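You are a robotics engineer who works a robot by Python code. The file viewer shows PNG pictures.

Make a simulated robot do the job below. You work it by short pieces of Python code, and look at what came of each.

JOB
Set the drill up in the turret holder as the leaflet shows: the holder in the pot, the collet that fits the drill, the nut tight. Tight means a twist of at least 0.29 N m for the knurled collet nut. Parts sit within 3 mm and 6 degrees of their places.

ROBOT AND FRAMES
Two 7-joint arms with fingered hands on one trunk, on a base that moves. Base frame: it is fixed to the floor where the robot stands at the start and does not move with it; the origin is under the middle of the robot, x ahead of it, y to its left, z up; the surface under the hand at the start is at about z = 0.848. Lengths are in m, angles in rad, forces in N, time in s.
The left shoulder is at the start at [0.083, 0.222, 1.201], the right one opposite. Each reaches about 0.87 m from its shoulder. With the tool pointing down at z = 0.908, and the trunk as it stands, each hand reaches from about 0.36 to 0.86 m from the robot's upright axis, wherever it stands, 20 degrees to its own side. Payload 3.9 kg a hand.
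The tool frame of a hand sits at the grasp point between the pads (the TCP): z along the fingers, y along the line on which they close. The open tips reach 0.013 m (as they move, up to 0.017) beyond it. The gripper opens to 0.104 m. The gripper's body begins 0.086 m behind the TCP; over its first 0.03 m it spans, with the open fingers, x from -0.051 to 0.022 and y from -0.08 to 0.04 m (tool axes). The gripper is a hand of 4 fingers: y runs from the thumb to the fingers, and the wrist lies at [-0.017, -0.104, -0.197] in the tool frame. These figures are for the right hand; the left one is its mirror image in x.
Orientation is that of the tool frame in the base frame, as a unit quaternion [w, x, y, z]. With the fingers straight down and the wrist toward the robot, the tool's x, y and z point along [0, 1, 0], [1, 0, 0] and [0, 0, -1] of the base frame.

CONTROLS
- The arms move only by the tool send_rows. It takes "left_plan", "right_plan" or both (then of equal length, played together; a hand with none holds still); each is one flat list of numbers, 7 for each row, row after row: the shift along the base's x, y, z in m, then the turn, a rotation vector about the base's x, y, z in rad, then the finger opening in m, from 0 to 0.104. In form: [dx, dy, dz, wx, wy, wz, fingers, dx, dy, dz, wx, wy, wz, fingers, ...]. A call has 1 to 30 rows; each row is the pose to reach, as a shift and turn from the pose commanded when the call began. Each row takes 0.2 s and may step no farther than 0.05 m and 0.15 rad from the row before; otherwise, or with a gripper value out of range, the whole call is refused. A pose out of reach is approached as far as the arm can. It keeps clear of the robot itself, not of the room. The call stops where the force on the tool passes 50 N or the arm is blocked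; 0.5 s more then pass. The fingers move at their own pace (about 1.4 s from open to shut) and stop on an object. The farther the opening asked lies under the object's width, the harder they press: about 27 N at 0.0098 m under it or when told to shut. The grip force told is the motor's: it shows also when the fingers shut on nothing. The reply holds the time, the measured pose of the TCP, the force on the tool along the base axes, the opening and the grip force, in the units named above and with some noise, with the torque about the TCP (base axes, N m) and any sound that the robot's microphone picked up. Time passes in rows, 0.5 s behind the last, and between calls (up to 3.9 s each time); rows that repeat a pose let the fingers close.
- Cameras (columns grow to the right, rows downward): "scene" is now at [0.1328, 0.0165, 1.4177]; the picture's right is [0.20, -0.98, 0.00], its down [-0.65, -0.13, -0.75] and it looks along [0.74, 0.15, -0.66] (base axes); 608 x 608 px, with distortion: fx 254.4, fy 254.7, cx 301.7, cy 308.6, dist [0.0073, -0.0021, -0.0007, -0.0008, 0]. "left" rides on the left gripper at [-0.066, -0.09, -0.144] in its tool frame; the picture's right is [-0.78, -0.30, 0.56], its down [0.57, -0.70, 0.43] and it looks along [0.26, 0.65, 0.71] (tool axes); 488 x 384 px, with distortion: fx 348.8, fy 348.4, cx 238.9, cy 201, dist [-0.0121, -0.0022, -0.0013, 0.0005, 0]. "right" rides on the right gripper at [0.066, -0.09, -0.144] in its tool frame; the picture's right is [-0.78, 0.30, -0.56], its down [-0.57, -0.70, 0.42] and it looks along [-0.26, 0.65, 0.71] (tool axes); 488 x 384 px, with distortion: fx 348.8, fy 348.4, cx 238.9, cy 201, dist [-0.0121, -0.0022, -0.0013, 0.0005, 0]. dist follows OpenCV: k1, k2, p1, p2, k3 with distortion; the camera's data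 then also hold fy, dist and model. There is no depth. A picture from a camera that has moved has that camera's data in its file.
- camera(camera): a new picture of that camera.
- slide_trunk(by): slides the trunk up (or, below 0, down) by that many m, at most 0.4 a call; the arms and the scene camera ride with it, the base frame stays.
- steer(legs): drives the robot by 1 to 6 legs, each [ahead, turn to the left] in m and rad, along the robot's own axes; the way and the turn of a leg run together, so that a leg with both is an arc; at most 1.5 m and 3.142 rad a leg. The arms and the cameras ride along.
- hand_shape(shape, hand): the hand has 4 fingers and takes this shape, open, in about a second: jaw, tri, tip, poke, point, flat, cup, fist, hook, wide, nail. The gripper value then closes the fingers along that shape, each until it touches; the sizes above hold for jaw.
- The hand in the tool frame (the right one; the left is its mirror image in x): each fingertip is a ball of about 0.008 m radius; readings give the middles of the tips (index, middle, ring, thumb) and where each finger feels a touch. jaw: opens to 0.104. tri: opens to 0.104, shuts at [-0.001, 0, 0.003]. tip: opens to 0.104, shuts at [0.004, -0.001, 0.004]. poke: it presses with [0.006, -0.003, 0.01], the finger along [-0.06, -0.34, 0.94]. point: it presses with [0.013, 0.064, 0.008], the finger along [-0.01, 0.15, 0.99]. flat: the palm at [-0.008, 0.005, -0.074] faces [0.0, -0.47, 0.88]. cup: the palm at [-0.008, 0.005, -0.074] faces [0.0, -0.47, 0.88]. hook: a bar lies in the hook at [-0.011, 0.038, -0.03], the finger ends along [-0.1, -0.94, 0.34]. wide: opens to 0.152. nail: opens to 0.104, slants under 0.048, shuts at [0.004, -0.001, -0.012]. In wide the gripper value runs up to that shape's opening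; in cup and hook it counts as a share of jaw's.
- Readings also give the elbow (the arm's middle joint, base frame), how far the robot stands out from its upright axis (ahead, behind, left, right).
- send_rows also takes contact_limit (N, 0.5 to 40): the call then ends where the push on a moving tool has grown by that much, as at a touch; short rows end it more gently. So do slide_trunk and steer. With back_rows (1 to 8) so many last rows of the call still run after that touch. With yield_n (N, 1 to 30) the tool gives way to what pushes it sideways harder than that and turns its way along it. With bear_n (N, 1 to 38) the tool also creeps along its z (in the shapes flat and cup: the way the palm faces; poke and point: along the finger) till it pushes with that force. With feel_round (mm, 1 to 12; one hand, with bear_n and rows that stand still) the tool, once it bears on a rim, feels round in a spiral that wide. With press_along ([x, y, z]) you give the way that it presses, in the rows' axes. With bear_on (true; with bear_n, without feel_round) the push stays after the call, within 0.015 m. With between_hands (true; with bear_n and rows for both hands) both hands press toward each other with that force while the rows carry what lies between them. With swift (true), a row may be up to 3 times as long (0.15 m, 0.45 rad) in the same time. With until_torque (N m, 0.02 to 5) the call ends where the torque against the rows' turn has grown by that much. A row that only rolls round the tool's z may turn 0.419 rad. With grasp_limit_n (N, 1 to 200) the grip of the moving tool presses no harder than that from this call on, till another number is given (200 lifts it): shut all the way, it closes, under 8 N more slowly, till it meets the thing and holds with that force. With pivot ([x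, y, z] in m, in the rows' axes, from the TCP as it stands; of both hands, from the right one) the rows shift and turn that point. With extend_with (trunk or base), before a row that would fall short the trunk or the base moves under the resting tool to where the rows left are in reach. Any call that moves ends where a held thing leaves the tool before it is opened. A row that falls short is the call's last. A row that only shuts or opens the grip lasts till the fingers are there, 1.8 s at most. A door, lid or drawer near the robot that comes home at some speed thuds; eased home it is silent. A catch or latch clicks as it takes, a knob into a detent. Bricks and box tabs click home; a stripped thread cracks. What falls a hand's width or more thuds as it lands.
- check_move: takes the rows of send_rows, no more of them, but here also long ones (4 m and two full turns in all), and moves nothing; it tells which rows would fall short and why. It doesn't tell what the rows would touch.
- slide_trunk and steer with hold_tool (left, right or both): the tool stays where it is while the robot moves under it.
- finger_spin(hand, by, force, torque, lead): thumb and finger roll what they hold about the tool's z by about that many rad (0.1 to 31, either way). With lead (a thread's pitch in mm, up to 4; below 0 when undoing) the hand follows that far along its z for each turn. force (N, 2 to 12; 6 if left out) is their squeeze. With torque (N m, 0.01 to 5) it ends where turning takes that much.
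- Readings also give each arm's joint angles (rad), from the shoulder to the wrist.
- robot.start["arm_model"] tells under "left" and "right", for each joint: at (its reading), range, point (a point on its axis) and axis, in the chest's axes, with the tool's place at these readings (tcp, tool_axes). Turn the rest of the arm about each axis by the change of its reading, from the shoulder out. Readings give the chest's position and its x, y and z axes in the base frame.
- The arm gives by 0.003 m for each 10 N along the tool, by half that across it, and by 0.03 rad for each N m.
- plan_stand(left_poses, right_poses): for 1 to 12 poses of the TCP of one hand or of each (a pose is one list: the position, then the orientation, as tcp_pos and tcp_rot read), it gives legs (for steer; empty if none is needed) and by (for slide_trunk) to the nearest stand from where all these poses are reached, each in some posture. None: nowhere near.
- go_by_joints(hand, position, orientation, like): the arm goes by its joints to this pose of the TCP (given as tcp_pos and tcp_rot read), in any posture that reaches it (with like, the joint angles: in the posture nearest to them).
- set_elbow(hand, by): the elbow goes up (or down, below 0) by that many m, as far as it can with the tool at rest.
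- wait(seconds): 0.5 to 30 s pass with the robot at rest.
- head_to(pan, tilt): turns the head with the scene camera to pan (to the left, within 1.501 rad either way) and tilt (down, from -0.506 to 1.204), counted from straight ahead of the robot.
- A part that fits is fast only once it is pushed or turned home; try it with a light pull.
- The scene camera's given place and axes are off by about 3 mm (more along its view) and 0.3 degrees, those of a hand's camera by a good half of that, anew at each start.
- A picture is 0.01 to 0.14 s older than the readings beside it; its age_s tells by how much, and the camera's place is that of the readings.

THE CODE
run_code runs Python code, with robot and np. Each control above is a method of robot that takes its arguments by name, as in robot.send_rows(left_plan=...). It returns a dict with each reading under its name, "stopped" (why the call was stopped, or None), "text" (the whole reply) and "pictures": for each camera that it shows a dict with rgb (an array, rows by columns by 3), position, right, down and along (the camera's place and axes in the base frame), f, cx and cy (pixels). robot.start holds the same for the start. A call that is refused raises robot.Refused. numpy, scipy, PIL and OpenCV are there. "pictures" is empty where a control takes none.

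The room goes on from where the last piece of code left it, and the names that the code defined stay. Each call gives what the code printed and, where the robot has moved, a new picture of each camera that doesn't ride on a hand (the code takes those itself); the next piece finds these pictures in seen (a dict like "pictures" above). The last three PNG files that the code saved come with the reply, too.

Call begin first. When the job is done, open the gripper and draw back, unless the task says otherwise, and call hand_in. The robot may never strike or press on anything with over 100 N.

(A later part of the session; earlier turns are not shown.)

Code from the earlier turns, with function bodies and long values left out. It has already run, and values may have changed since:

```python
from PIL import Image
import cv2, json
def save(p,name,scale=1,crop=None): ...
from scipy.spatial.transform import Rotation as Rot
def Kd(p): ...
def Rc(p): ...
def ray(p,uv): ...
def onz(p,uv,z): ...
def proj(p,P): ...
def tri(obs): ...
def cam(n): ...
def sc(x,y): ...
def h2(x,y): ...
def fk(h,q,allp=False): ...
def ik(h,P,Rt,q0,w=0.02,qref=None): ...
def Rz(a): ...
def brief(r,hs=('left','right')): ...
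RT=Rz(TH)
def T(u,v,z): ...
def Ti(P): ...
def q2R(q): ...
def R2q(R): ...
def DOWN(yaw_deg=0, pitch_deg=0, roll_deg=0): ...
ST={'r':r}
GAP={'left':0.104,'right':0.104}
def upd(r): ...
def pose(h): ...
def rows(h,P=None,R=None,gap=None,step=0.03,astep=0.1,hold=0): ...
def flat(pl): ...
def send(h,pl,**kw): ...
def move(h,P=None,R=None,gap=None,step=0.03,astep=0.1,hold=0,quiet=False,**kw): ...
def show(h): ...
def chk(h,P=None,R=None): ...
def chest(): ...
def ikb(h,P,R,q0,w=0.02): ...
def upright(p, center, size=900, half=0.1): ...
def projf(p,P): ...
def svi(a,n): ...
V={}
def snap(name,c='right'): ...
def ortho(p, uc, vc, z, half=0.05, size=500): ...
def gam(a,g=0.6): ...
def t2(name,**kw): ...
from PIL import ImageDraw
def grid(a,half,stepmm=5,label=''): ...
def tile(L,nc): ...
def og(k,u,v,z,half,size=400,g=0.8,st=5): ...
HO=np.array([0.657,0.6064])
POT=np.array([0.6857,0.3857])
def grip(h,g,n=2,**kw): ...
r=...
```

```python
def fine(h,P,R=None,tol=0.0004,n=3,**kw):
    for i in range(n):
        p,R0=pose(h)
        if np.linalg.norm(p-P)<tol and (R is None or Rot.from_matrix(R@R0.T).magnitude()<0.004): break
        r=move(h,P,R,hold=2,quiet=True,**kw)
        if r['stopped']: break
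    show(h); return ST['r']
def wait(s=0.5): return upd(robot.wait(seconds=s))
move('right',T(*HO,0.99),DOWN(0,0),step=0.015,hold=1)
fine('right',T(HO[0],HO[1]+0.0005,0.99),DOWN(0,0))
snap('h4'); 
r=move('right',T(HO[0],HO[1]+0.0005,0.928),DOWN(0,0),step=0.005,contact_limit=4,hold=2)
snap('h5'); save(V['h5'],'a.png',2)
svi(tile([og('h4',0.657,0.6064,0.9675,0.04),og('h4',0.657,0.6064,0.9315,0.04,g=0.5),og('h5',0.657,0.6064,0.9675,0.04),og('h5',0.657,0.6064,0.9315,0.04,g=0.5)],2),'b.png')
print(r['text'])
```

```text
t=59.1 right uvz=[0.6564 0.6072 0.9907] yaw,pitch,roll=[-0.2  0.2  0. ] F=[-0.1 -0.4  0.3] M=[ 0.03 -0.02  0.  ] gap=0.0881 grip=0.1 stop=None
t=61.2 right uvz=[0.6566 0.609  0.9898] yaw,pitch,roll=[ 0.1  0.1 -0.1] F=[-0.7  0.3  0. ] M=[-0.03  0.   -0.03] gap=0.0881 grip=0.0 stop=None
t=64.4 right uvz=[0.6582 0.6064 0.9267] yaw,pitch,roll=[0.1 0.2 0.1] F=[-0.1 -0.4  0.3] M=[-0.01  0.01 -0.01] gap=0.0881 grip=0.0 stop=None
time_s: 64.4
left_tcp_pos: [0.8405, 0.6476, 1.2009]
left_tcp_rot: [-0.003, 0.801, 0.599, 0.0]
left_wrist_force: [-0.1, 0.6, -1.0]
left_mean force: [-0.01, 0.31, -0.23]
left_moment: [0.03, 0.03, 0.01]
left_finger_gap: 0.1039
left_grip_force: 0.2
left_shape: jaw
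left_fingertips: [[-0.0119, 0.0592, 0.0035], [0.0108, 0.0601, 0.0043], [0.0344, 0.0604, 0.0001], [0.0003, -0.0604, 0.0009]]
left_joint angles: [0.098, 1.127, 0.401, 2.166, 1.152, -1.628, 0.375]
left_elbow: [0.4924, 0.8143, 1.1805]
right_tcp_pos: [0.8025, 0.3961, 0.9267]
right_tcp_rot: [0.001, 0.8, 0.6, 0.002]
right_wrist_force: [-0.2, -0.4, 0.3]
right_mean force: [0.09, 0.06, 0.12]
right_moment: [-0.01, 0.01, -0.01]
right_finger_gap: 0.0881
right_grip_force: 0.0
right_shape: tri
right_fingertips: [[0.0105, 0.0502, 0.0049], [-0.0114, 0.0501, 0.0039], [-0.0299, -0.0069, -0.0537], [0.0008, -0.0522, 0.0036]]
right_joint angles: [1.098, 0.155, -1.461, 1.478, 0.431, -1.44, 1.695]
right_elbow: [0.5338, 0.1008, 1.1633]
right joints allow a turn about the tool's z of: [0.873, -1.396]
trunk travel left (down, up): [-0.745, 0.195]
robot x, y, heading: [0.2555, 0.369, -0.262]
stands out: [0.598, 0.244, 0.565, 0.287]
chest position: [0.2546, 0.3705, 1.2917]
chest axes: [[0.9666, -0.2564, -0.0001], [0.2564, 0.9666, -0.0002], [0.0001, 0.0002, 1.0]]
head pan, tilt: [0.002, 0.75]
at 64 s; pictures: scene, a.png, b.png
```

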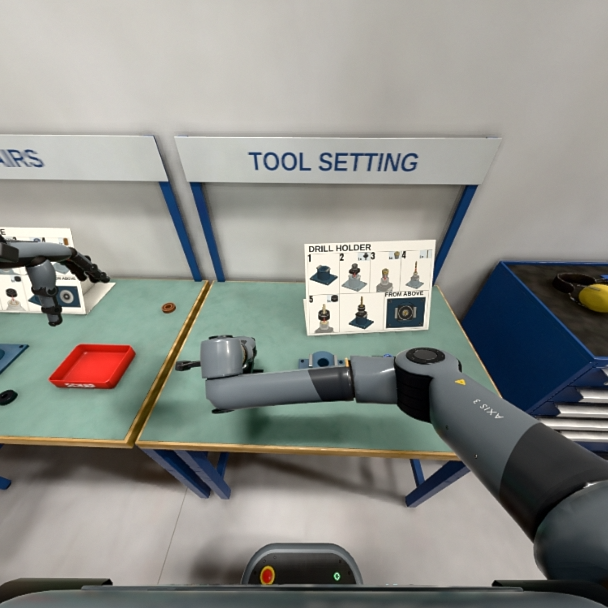

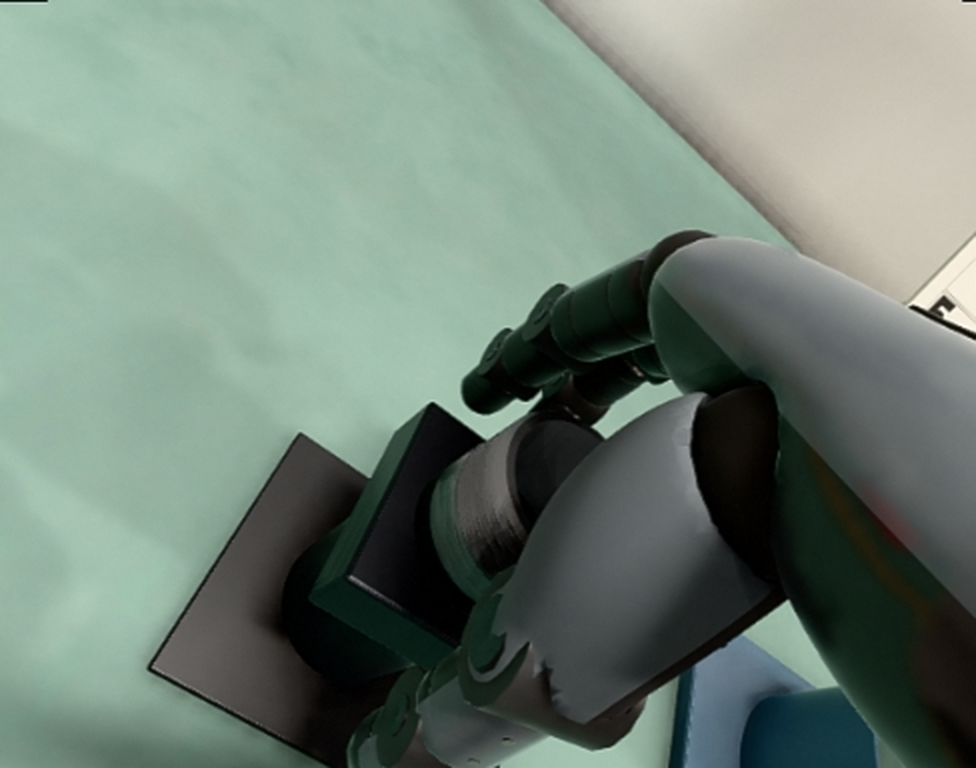

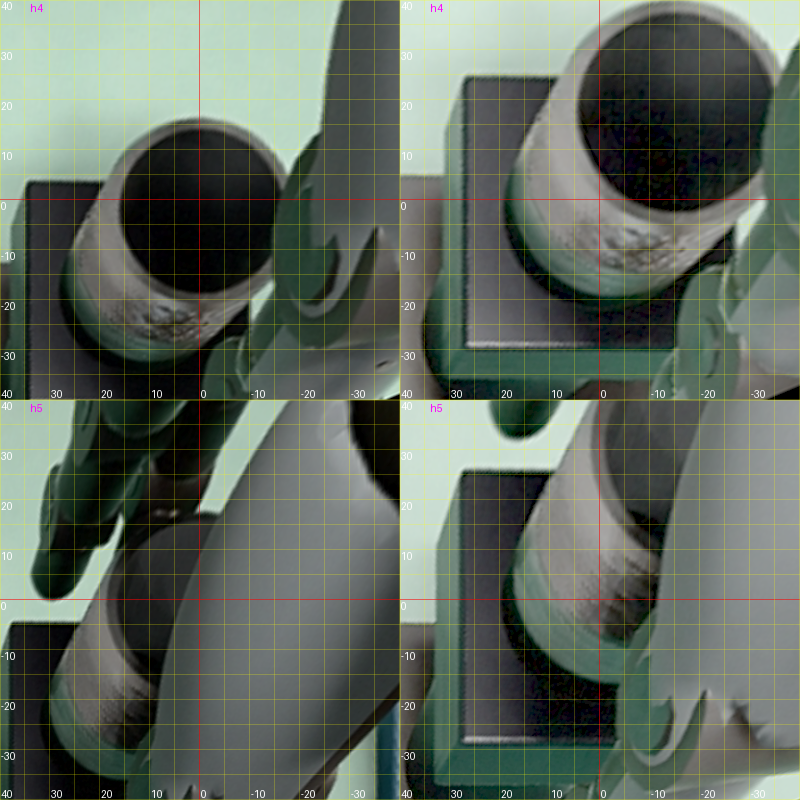

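```python
def rel(h,du=0,dv=0,dz=0,yaw=0,n=1,hold=2,gap=None,w=None,quiet=False,**kw):
    d=T(du,dv,dz); ww=np.array([0,0,np.radians(yaw)]) if w is None else RT@np.radians(w)
    g=GAP[h] if gap is None else gap
    pl=[list(np.r_[d*i/n,ww*i/n,g]) for i in range(1,n+1)]; pl+=[pl[-1]]*hold
    r=send(h,pl,**kw)
    if not quiet: show(h); mf(h)
    return r
def mf(h):
    r=ST['r']
    if h+'_mean force' in r: print('   meanF',Ti(r[h+'_mean force']).round(2))
    ks=[k for k in r if k not in KN]
    if ks: print('   extra',{k:r[k] for k in ks})
KN=set(ST['r'].keys())
rel('right',du=-0.0015,dz=0.0005,gap=0.068)
r=grip('right',0.0,n=6,grasp_limit_n=6); show('right'); mf('right'); print(r['right_fingertips'])
snap('h6'); save(V['h6'],'a.png',2)
```

```text
t=65.5 right uvz=[0.6566 0.6063 0.9292] yaw,pitch,roll=[0.1 0.2 0.1] F=[ 0.2 -0.   0. ] M=[ 0.01 -0.01  0.  ] gap=0.0668 grip=0.1 stop=None
   meanF [-0.12  0.11 -0.37]
t=67.8 right uvz=[0.6567 0.6056 0.9286] yaw,pitch,roll=[0.1 0.2 0.1] F=[ 2.1 -0.  -0.1] M=[-0.02  0.02 -0.05] gap=0.0518 grip=5.7 stop=None
   meanF [ 1.52 -0.11 -0.16]
   extra {'right_touch': [[0.0095, 0.0271, 0.0041], [-0.0111, 0.0277, 0.004], None, [0.0001, -0.0293, 0.0024]]}
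[[0.0098, 0.033, 0.0033], [-0.0108, 0.0328, 0.0043], [-0.0299, -0.0049, -0.0644], [0.0001, -0.0355, 0.003]]
at 68 s; pictures: scene, a.png
```

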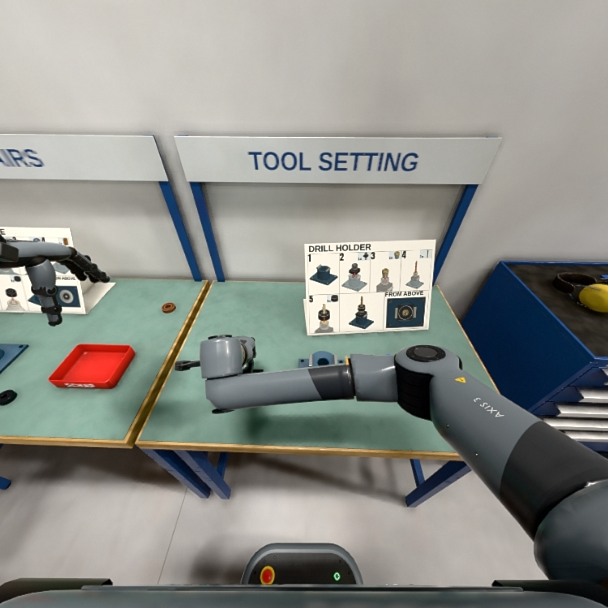

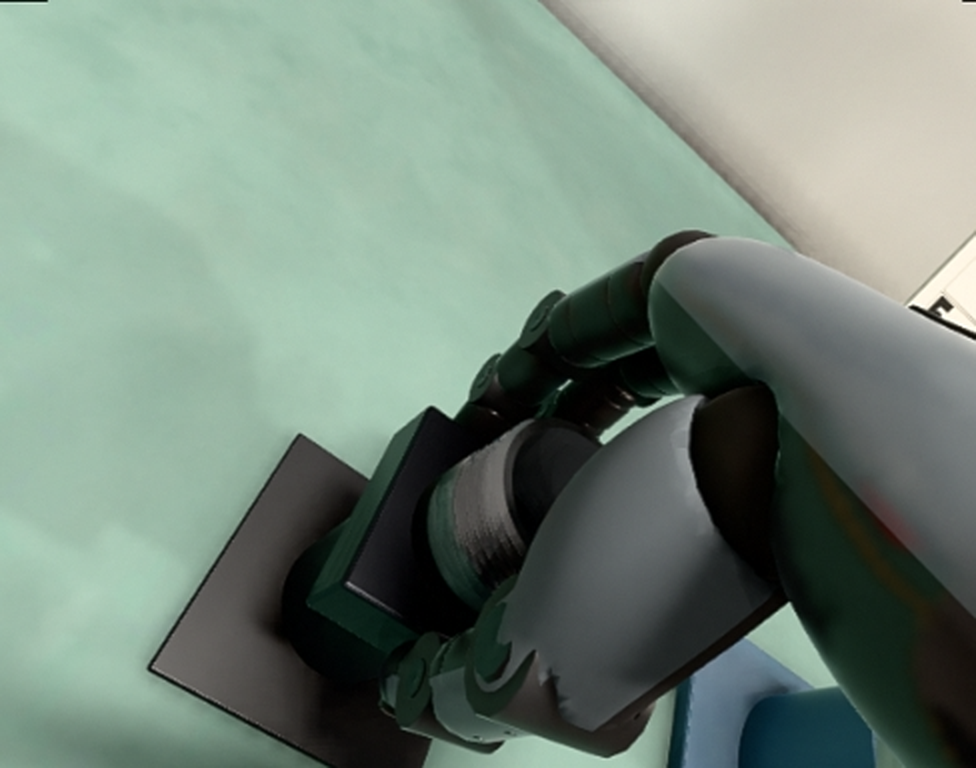

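```python
r=grip('right',0.0,n=5,grasp_limit_n=200); show('right'); mf('right'); print(r['right_fingertips'])
PG=pose('right')
r=rel('right',dz=0.012,n=6,hold=3); print(r['right_fingertips'])
snap('h7'); save(V['h7'],'a.png',2)
```

```text
t=68.9 right uvz=[0.6568 0.6057 0.9285] yaw,pitch,roll=[0.1 0.2 0. ] F=[2.  1.1 0.6] M=[ 0.01 -0.03  0.  ] gap=0.0451 grip=27.3 stop=None
   meanF [ 2.01  0.25 -0.03]
   extra {'right_touch': [[0.0103, 0.0267, 0.0042], [-0.0103, 0.0275, 0.004], None, [-0.0005, -0.0289, 0.0023]]}
[[0.0099, 0.0323, 0.0045], [-0.0114, 0.0323, 0.0034], [-0.0309, -0.0037, -0.0638], [0.0002, -0.0342, 0.0026]]
t=71.4 right uvz=[0.657  0.6069 0.9411] yaw,pitch,roll=[0.2 0.1 0.1] F=[  0.2  -0.7 -10. ] M=[ 0.04 -0.01  0.01] gap=0.0433 grip=26.9 stop=None
   meanF [  0.11   0.06 -10.05]
   extra {'right_touch': [[0.01, 0.0268, 0.0039], [-0.0105, 0.0273, 0.0052], None, [-0.0013, -0.0291, 0.0031]]}
[[0.0099, 0.0323, 0.0045], [-0.0113, 0.032, 0.0051], [-0.0309, -0.0037, -0.0638], [0.0002, -0.0342, 0.0026]]
at 71 s; pictures: scene, a.png
```

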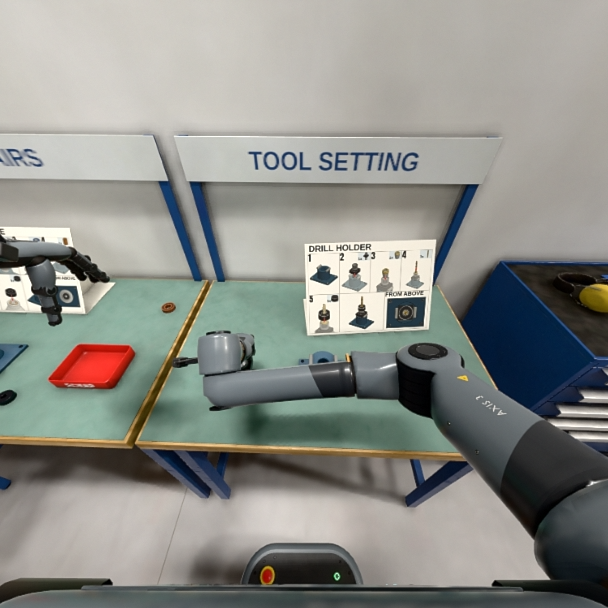

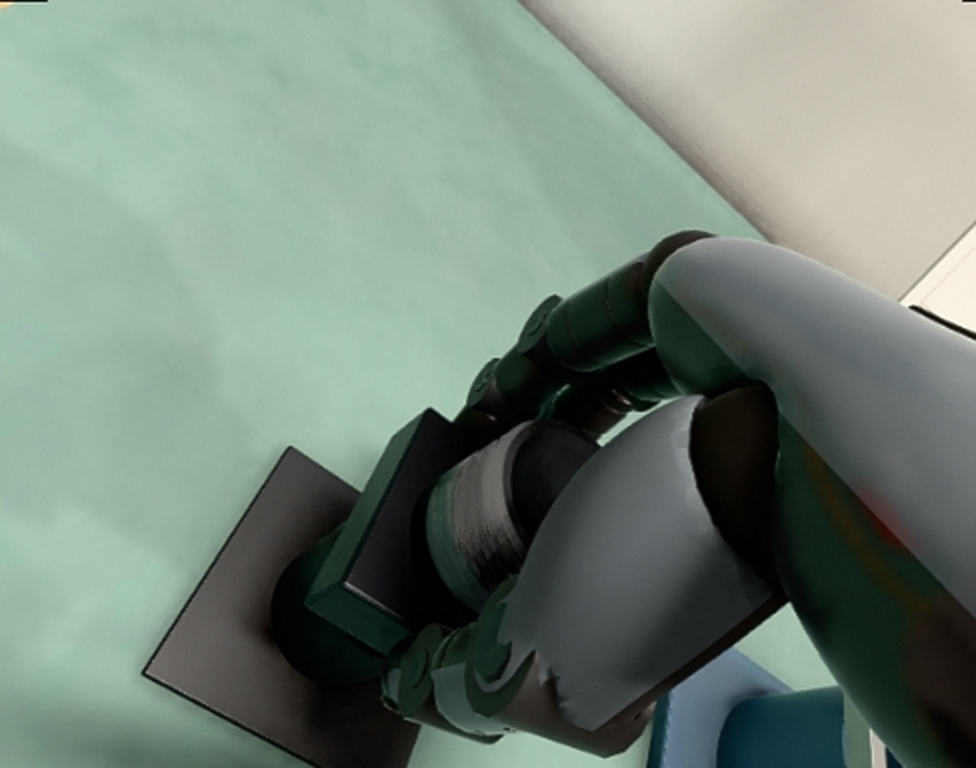

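```python
r=rel('right',dz=0.082,n=20,hold=3); print(r['right_fingertips'])
snap('h8'); 
svi(np.hstack([gam(cv2.resize(V[k]['rgb'][180:384,100:330],None,fx=2.5,fy=2.5,interpolation=cv2.INTER_CUBIC),0.6) for k in ('h7','h8')]),'a.png')
chk('left',T(0.60,0.72,1.04),DOWN(-75,25))
```

```text
t=76.1 right uvz=[0.6578 0.6068 1.0208] yaw,pitch,roll=[-0.3  0.2  0. ] F=[ -0.6  -0.4 -10.8] M=[-0.04  0.01  0.02] gap=0.0433 grip=27.5 stop=None
   meanF [  0.18   0.57 -10.15]
   extra {'right_touch': [[0.0096, 0.0269, 0.0048], [-0.0108, 0.0275, 0.0055], None, [-0.0001, -0.0287, 0.0031]]}
[[0.0099, 0.0323, 0.0045], [-0.0113, 0.032, 0.0051], [-0.0309, -0.0037, -0.0638], [0.0002, -0.0342, 0.0026]]
every row is in reach
left fingertips at the last pose, as now bent (base frame): [[0.763, 0.469, 1.064], [0.786, 0.467, 1.064], [0.81, 0.468, 1.067], [0.778, 0.577, 1.015]]
at 76 s; pictures: scene, a.png
```

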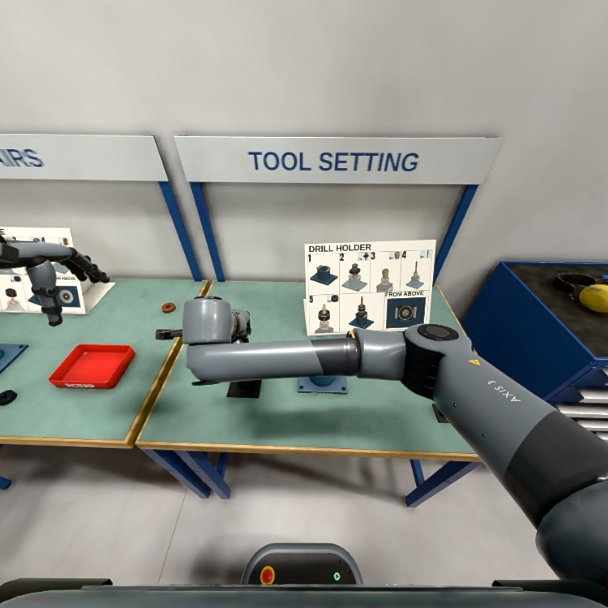

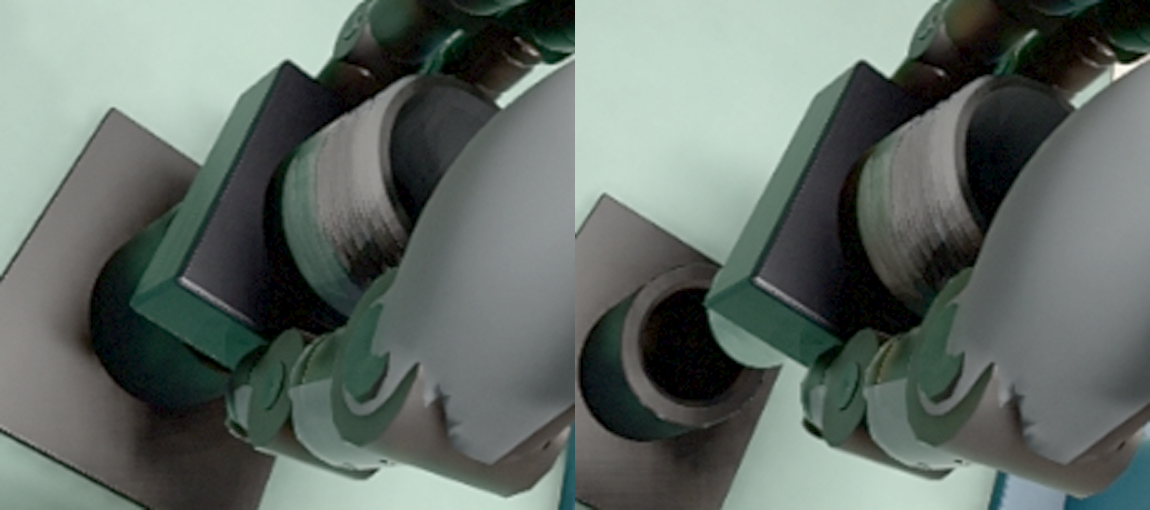

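```python
r=move('right',T(POT[0]+0.001,POT[1],1.024),DOWN(0,0),step=0.012,hold=2); mf('right')
print(r['right_joint angles'],Ti(r['right_elbow']))
move('left',T(0.64,0.74,1.12),DOWN(-50,15))
r=move('left',T(0.66,0.60,1.00),DOWN(-85,35),hold=2); print(r['left_joint angles'],Ti(r['left_elbow']))
snap('l1','left'); save(V['l1'],'a.png',2)
snap('p4'); save(V['p4'],'b.png',2)
```

```text
t=80.6 right uvz=[0.6859 0.3852 1.0245] yaw,pitch,roll=[ 0.1  0.  -0.2] F=[ 0.2  0.7 -9.9] M=[ 0.01 -0.03  0.  ] gap=0.0434 grip=26.5 stop=None
   meanF [ -0.01  -0.17 -10.26]
   extra {'right_touch': [[0.0101, 0.0267, 0.0039], [-0.0105, 0.027, 0.004], None, [0.0001, -0.0281, 0.0031]]}
[0.958, 0.89, -1.194, 2.129, 0.553, -1.449, 1.466] [0.4505 0.043  1.2072]
t=83.6 left uvz=[0.6363 0.7415 1.1216] yaw,pitch,roll=[-49.9  15.3  -0.4] F=[ 0.8  0.3 -0.3] M=[-0.   -0.02  0.  ] gap=0.1039 grip=0.0 stop=None
t=85.8 left uvz=[0.6603 0.5991 0.9998] yaw,pitch,roll=[-85.   35.2   0.2] F=[-0.5 -0.3 -0.3] M=[ 0.01 -0.01  0.01] gap=0.1039 grip=0.0 stop=None
[0.271, 0.546, 0.003, 1.676, 1.784, -1.497, -1.183] [0.307  0.801  1.0629]
at 86 s; pictures: scene, a.png, b.png
```

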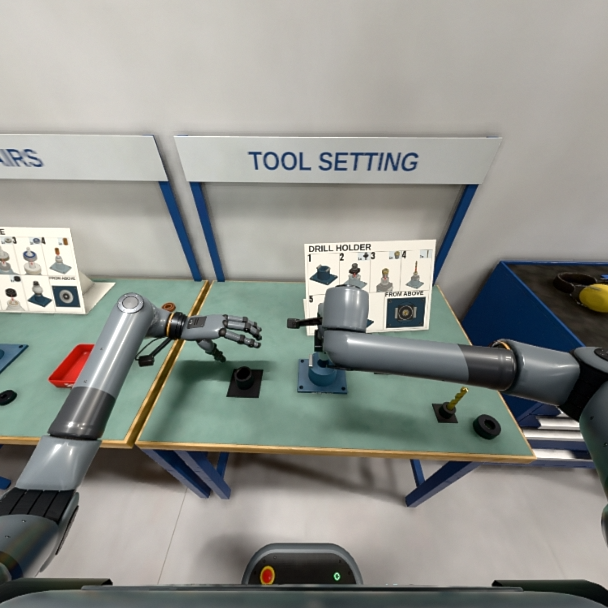

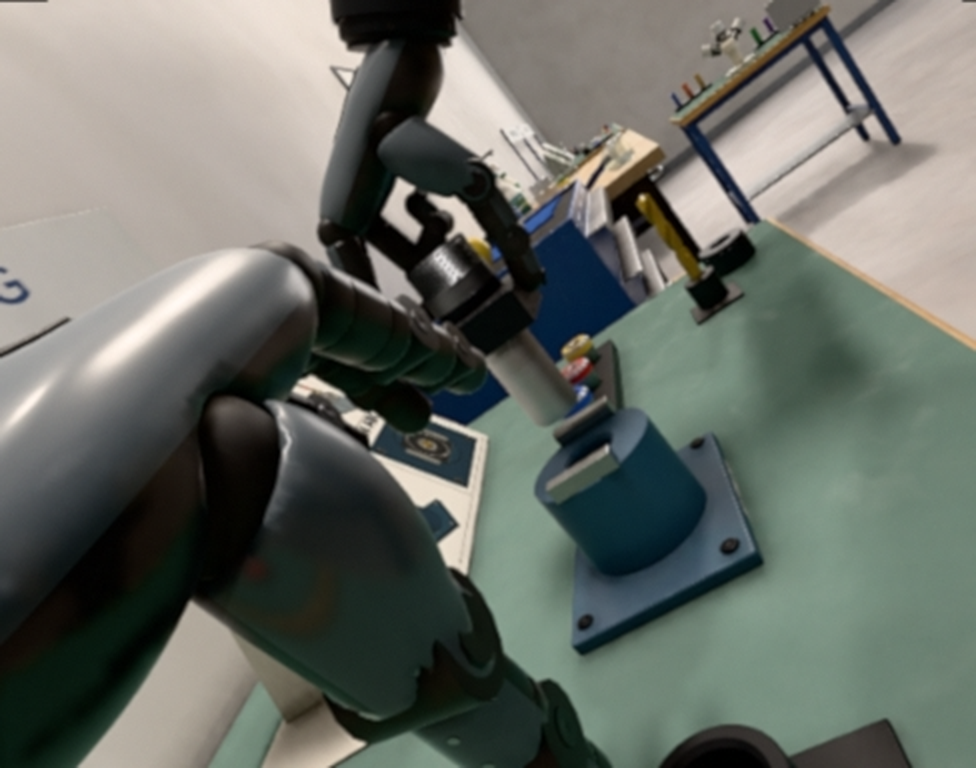

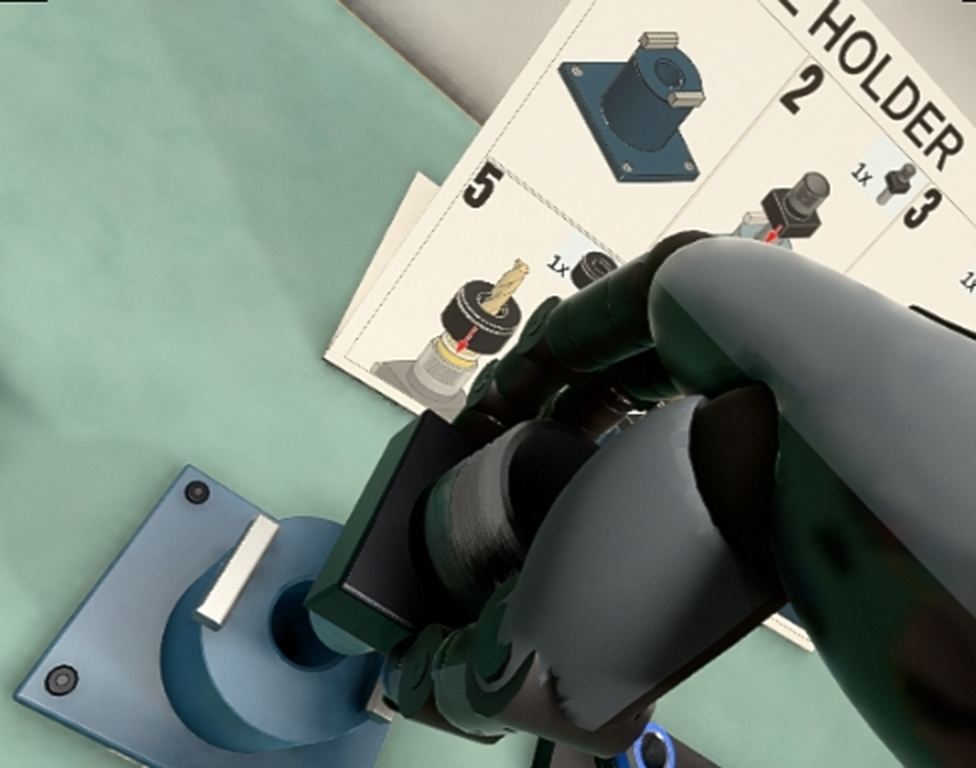

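```python
def ug(k,u,v,z,half,size=600,g=0.8,st=5): return grid(gam(upright(V[k],T(u,v,z),size,half),g),half,st,k)
r=rel('right',dz=-0.024,n=8,hold=3,contact_limit=5)
snap('l2','left'); snap('p5')
svi(tile([ug('l2',*POT,0.94,0.07),og('p5',*POT,0.920,0.05,600)],2),'a.png')
```

```text
t=88.2 right uvz=[0.6862 0.3856 1.0021] yaw,pitch,roll=[ 0.1  0.1 -0.1] F=[  0.4   0.1 -10.6] M=[ 0.05 -0.01  0.01] gap=0.0434 grip=26.8 stop=None
   meanF [  0.57   0.33 -10.52]
   extra {'right_touch': [[0.0096, 0.0262, 0.0043], [-0.01, 0.0274, 0.0034], None, [-0.0001, -0.0293, 0.0026]]}
at 88 s; pictures: scene, a.png
```

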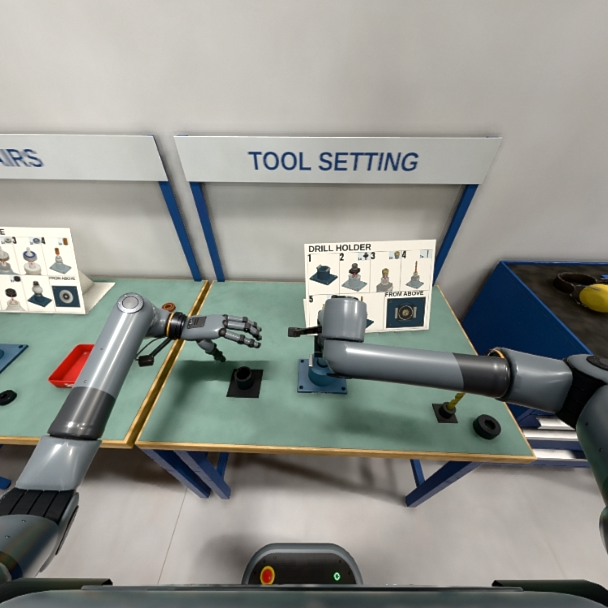

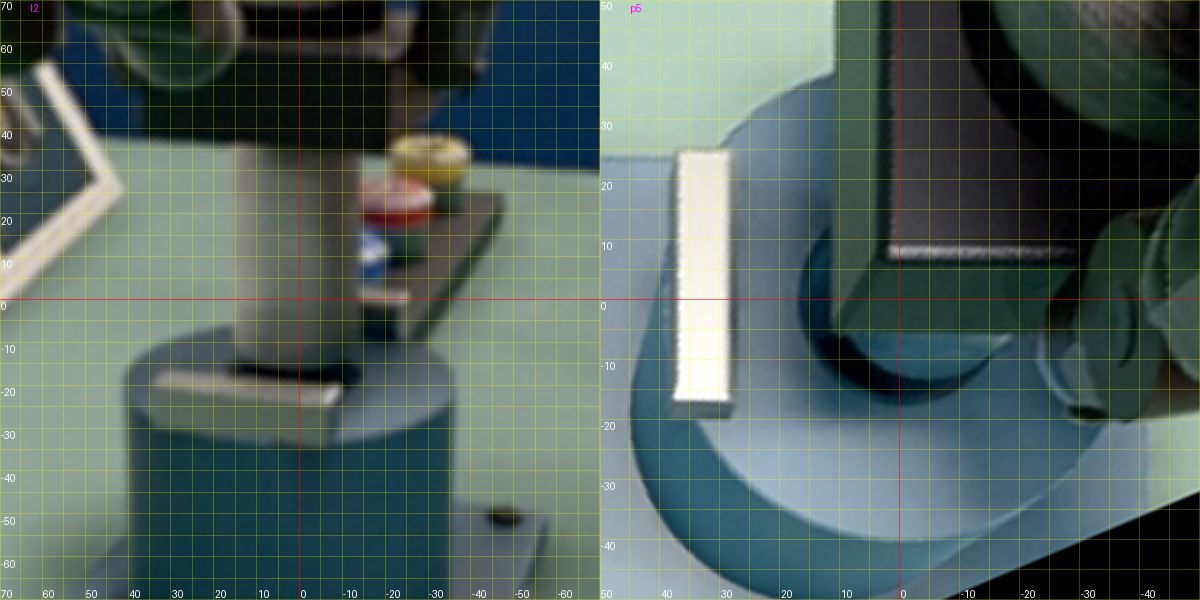

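```python
r=rel('right',du=0.001,hold=1)
r=rel('right',dz=-0.022,n=11,hold=3,contact_limit=4)
snap('l3','left'); snap('p6')
svi(tile([ug('l3',*POT,0.94,0.07),og('p6',*POT,0.930,0.05,600)],2),'a.png')
```

```text
t=88.7 right uvz=[0.6868 0.3843 1.0016] yaw,pitch,roll=[ 0.1  0.  -0.2] F=[  0.3   0.1 -10.9] M=[ 0.01  0.02 -0.04] gap=0.0434 grip=26.9 stop=None
   extra {'right_touch': [[0.0099, 0.0275, 0.0046], [-0.0103, 0.0273, 0.0031], None, [0.0007, -0.029, 0.0032]]}
t=91.7 right uvz=[0.686  0.3845 0.9803] yaw,pitch,roll=[ 0.1  0.1 -0.1] F=[  0.6   0.2 -10.5] M=[ 0.05 -0.05 -0.01] gap=0.0434 grip=27.7 stop=None
   meanF [  0.42   0.29 -10.17]
   extra {'right_touch': [[0.0102, 0.0272, 0.0033], [-0.0113, 0.0268, 0.0045], None, [0.0011, -0.0291, 0.0032]]}
at 92 s; pictures: scene, a.png
```

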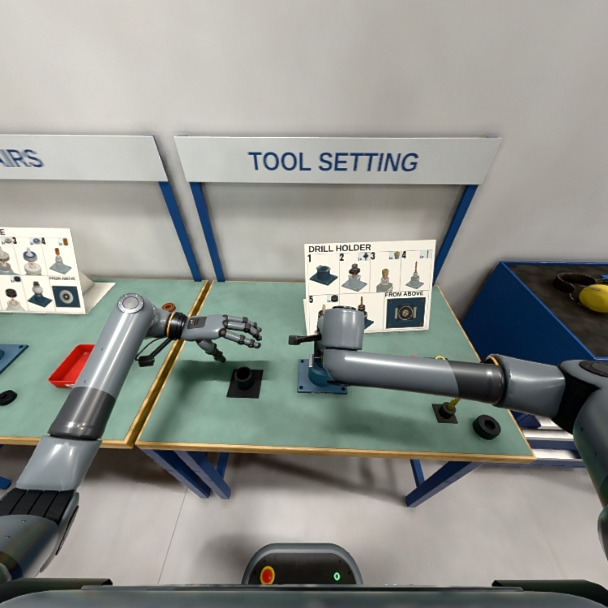

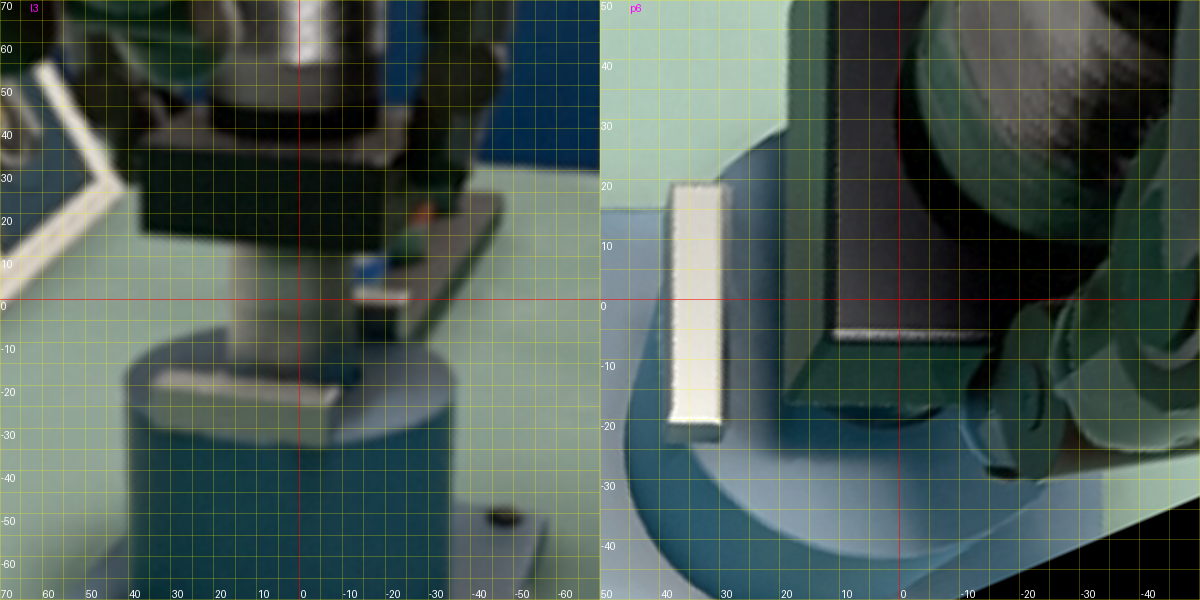

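```python
r=rel('right',dz=-0.048,n=24,hold=3,contact_limit=6)
snap('l4','left'); snap('p7')
svi(tile([ug('l4',*POT,0.94,0.07),og('p7',*POT,0.930,0.05,600)],2),'a.png')
```

```text
t=96.6 right uvz=[0.6881 0.3843 0.9419] yaw,pitch,roll=[ 0.3 -0.   0. ] F=[ 1.4  4.  -9.5] M=[0.03 0.01 0.03] gap=0.0434 grip=26.8 stop=stopped in row 22 (right hand): the force on the tool changed by as much as was asked; the commanded pose now lies on the row's line, as far along as the tool got
   extra {'right_touch': [[0.0101, 0.0267, 0.0046], [-0.0108, 0.0274, 0.0041], None, [-0.0006, -0.0294, 0.0022]], 'stopped in row 22 (right hand)': "the force on the tool changed by as much as was asked; the commanded pose now lies on the row's line, as far along as the tool got"}
at 97 s; pictures: scene, a.png
```

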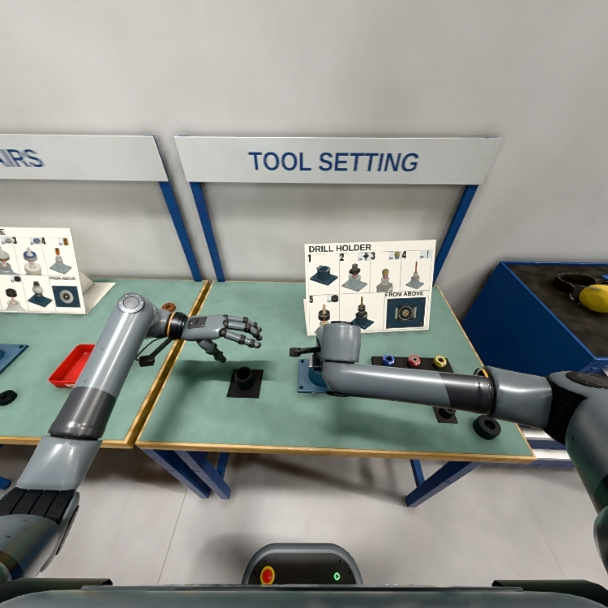

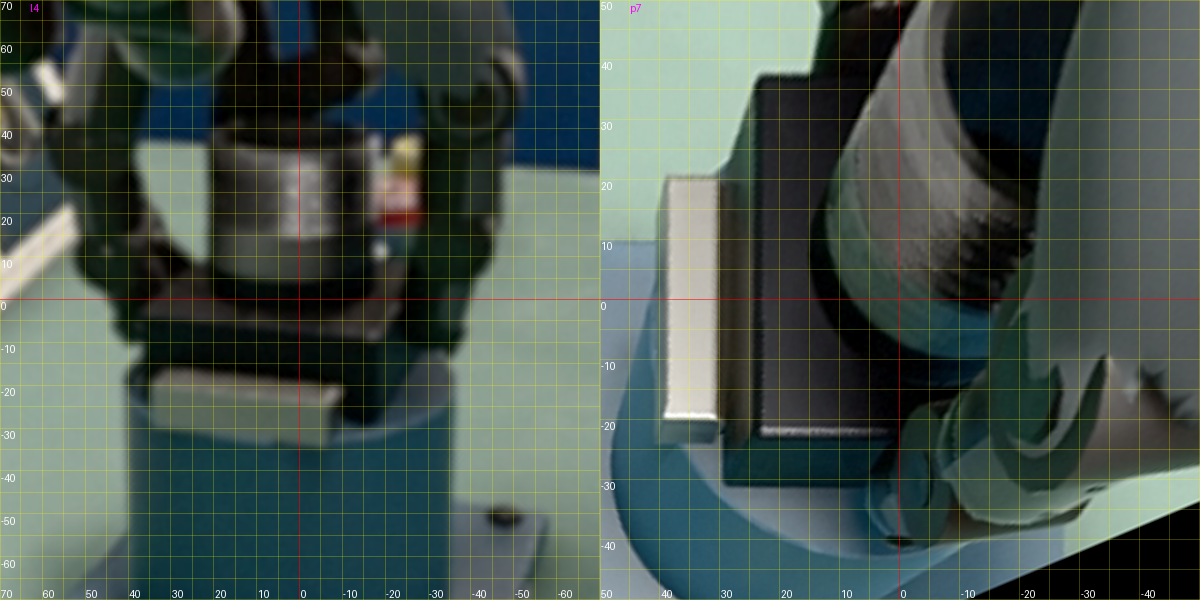

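```python
r=rel('right',dv=0.001,hold=3)
for i in range(5):
    r=rel('right',dz=-0.002,n=2,hold=3)
    if r['right_mean force'][2]>0: break
```

```text
t=97.9 right uvz=[0.688  0.3845 0.9421] yaw,pitch,roll=[ 0.1  0.1 -0.1] F=[ 2.5  1.7 -8.9] M=[ 0.01 -0.05  0.01] gap=0.0434 grip=27.0 stop=None
   meanF [ 2.11  2.19 -9.33]
   extra {'right_touch': [[0.0098, 0.0275, 0.0043], [-0.011, 0.027, 0.0043], None, [0.0005, -0.0292, 0.0025]]}
t=99.4 right uvz=[0.6882 0.3846 0.9417] yaw,pitch,roll=[ 0.1 -0.   0. ] F=[ 1.4  0.4 -5. ] M=[0.02 0.09 0.  ] gap=0.0434 grip=26.5 stop=None
   meanF [ 0.8   0.63 -5.43]
   extra {'right_touch': [[0.0097, 0.0265, 0.004], [-0.0104, 0.0271, 0.0041], None, [0.0004, -0.0293, 0.0024]]}
t=100.9 right uvz=[0.688  0.3846 0.9414] yaw,pitch,roll=[ 0.1  0.1 -0.1] F=[2.  0.1 0.1] M=[ 0.03  0.06 -0.01] gap=0.0434 grip=26.8 stop=None
   meanF [ 1.77 -0.    0.  ]
   extra {'right_touch': [[0.01, 0.027, 0.0037], [-0.0116, 0.0269, 0.0034], None, [0.0004, -0.0297, 0.0025]]}
t=102.4 right uvz=[0.6871 0.3843 0.9401] yaw,pitch,roll=[ 0.1  0.1 -0.1] F=[ 2.2 -0.3  2.7] M=[0.04 0.07 0.01] gap=0.0434 grip=27.4 stop=None
   meanF [ 2.26 -0.23  2.66]
   extra {'right_touch': [[0.0095, 0.0278, 0.004], [-0.011, 0.0271, 0.0044], None, [0.0004, -0.029, 0.0029]]}
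at 102 s; pictures: scene
```

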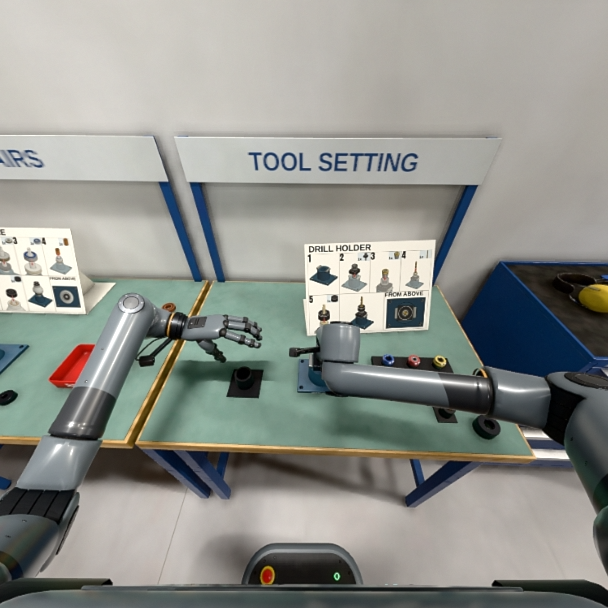

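```python
r=rel('right',dz=0.001,hold=1)
r=grip('right',0.085,n=3); show('right'); print(r['text'][:200])
r=rel('right',dz=0.10,n=8,hold=1)
move('right',T(0.66,0.33,1.06),DOWN(5,-8),hold=3); wait()
snap('l5','left'); snap('q1')
svi(tile([ug('l5',*POT,0.94,0.06),ug('q1',*POT,0.94,0.06)],2),'a.png')
move('right',T(0.58,0.30,1.02),DOWN(20,15),hold=3); wait(); snap('q2')
svi(tile([ug('q2',*POT,0.94,0.06,g=0.6),og('q1',*POT,0.9405,0.05,600)],2),'b.png')
```

```text
t=103.3 right uvz=[0.6871 0.3843 0.9401] yaw,pitch,roll=[ 0.1  0.1 -0.1] F=[ 3.  -0.5  2.5] M=[-0.01  0.1  -0.03] gap=0.0434 grip=26.8 stop=None
   extra {'right_touch': [[0.0104, 0.0273, 0.0044], [-0.0112, 0.0267, 0.004], None, [-0.0001, -0.0293, 0.0027]]}
t=107.0 right uvz=[0.686  0.387  0.9417] yaw,pitch,roll=[ 0.4 -0.3 -0.2] F=[-0.1  0.3  0.1] M=[-0.   -0.03  0.05] gap=0.0873 grip=0.0 stop=None
time_s: 107.0
left_tcp_pos: [0.8027, 0.3885, 1.001]
left_tcp_rot: [0.301, 0.949, -0.094, -0.027]
left_wrist_force: [-0.4, -0.5, 0.3]
left_mean force: [-0.06, -0.05, 0.11]
left_moment: [0.03, 0.01, -0.
t=108.9 right uvz=[0.686  0.3859 1.0357] yaw,pitch,roll=[ 0.4 -0.3 -0.2] F=[-0.6 -1.2  0.6] M=[-0.03 -0.01 -0.02] gap=0.0873 grip=0.1 stop=None
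t=110.2 right uvz=[0.6611 0.3309 1.0603] yaw,pitch,roll=[ 4.6 -7.7  0.2] F=[-0.2 -0.9 -0.6] M=[-0.   -0.03  0.  ] gap=0.0873 grip=0.0 stop=None
t=113.3 right uvz=[0.5785 0.3013 1.0203] yaw,pitch,roll=[19.8 14.8  0. ] F=[-0.2  0.5  0.4] M=[-0.01 -0.    0.02] gap=0.0873 grip=0.1 stop=None
at 114 s; pictures: scene, a.png, b.png
```

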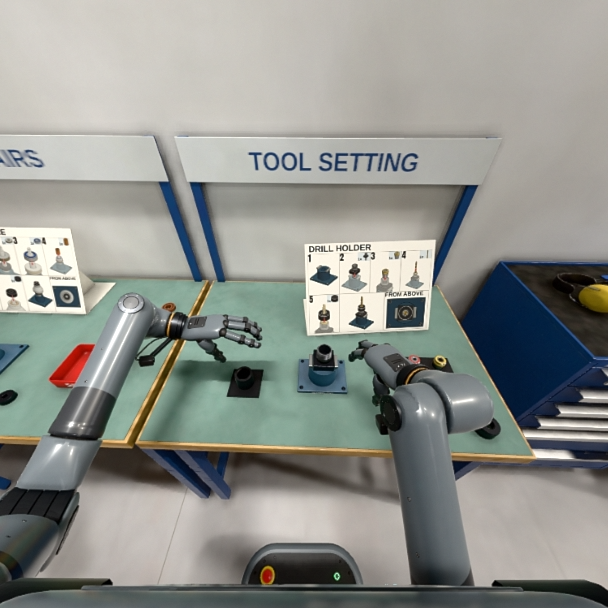

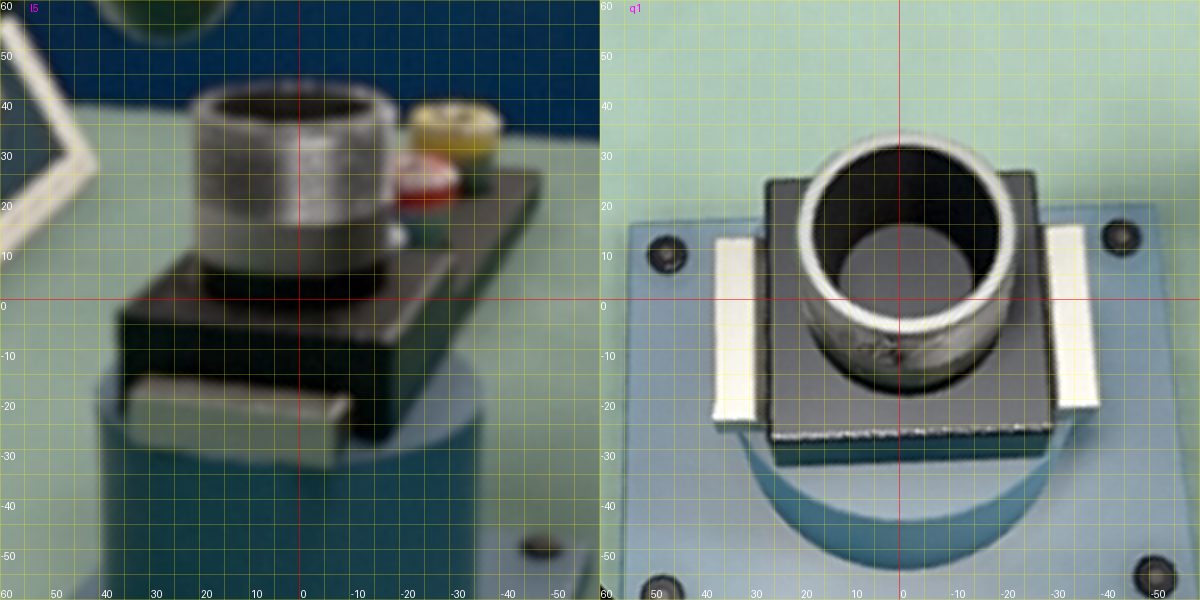

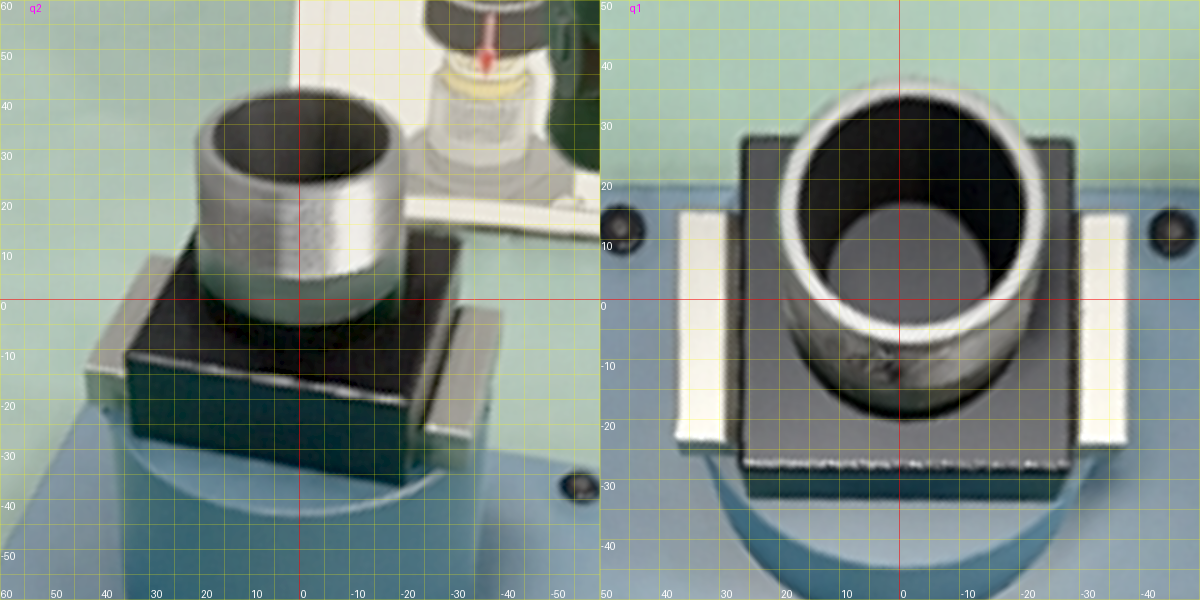

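```python
YC=np.array([0.7248,0.0417]); DR=np.array([0.5852,0.067]); NU=np.array([0.5482,-0.0174])
move('right',T(0.60,0.25,1.07),DOWN(10,10))
move('right',T(0.70,0.13,1.04),DOWN(-20,20),hold=1)
move('right',T(0.72,0.10,0.99),DOWN(-45,30),hold=3); wait(); snap('c4')
print(ST['r']['right_joint angles'],Ti(ST['r']['right_elbow']))
save(V['c4'],'a.png',2)
svi(tile([ug('c3',*YC,0.88,0.03,g=0.55),ug('c3',*DR,0.92,0.07,g=0.6)],2),'b.png')
```

```text
t=114.4 right uvz=[0.5804 0.2966 1.023 ] yaw,pitch,roll=[19.3 14.3  0.3] F=[-0.3  0.1  0.5] M=[-0.05  0.02 -0.02] gap=0.0873 grip=0.0 stop=None
t=116.4 right uvz=[0.7006 0.1302 1.0438] yaw,pitch,roll=[-20.   20.1  -0.1] F=[-0.2 -0.6 -0.4] M=[-0.02 -0.02 -0.01] gap=0.0873 grip=0.2 stop=None
t=118.0 right uvz=[0.7184 0.0994 0.9878] yaw,pitch,roll=[-45.2  30.1   0.2] F=[0.4 0.3 0.8] M=[ 0.   -0.04 -0.01] gap=0.0873 grip=0.1 stop=None
[0.023, 0.239, -0.255, 1.826, -0.82, -1.258, 1.192] [0.2505 0.1467 1.0131]
at 119 s; pictures: scene, a.png, b.png
```

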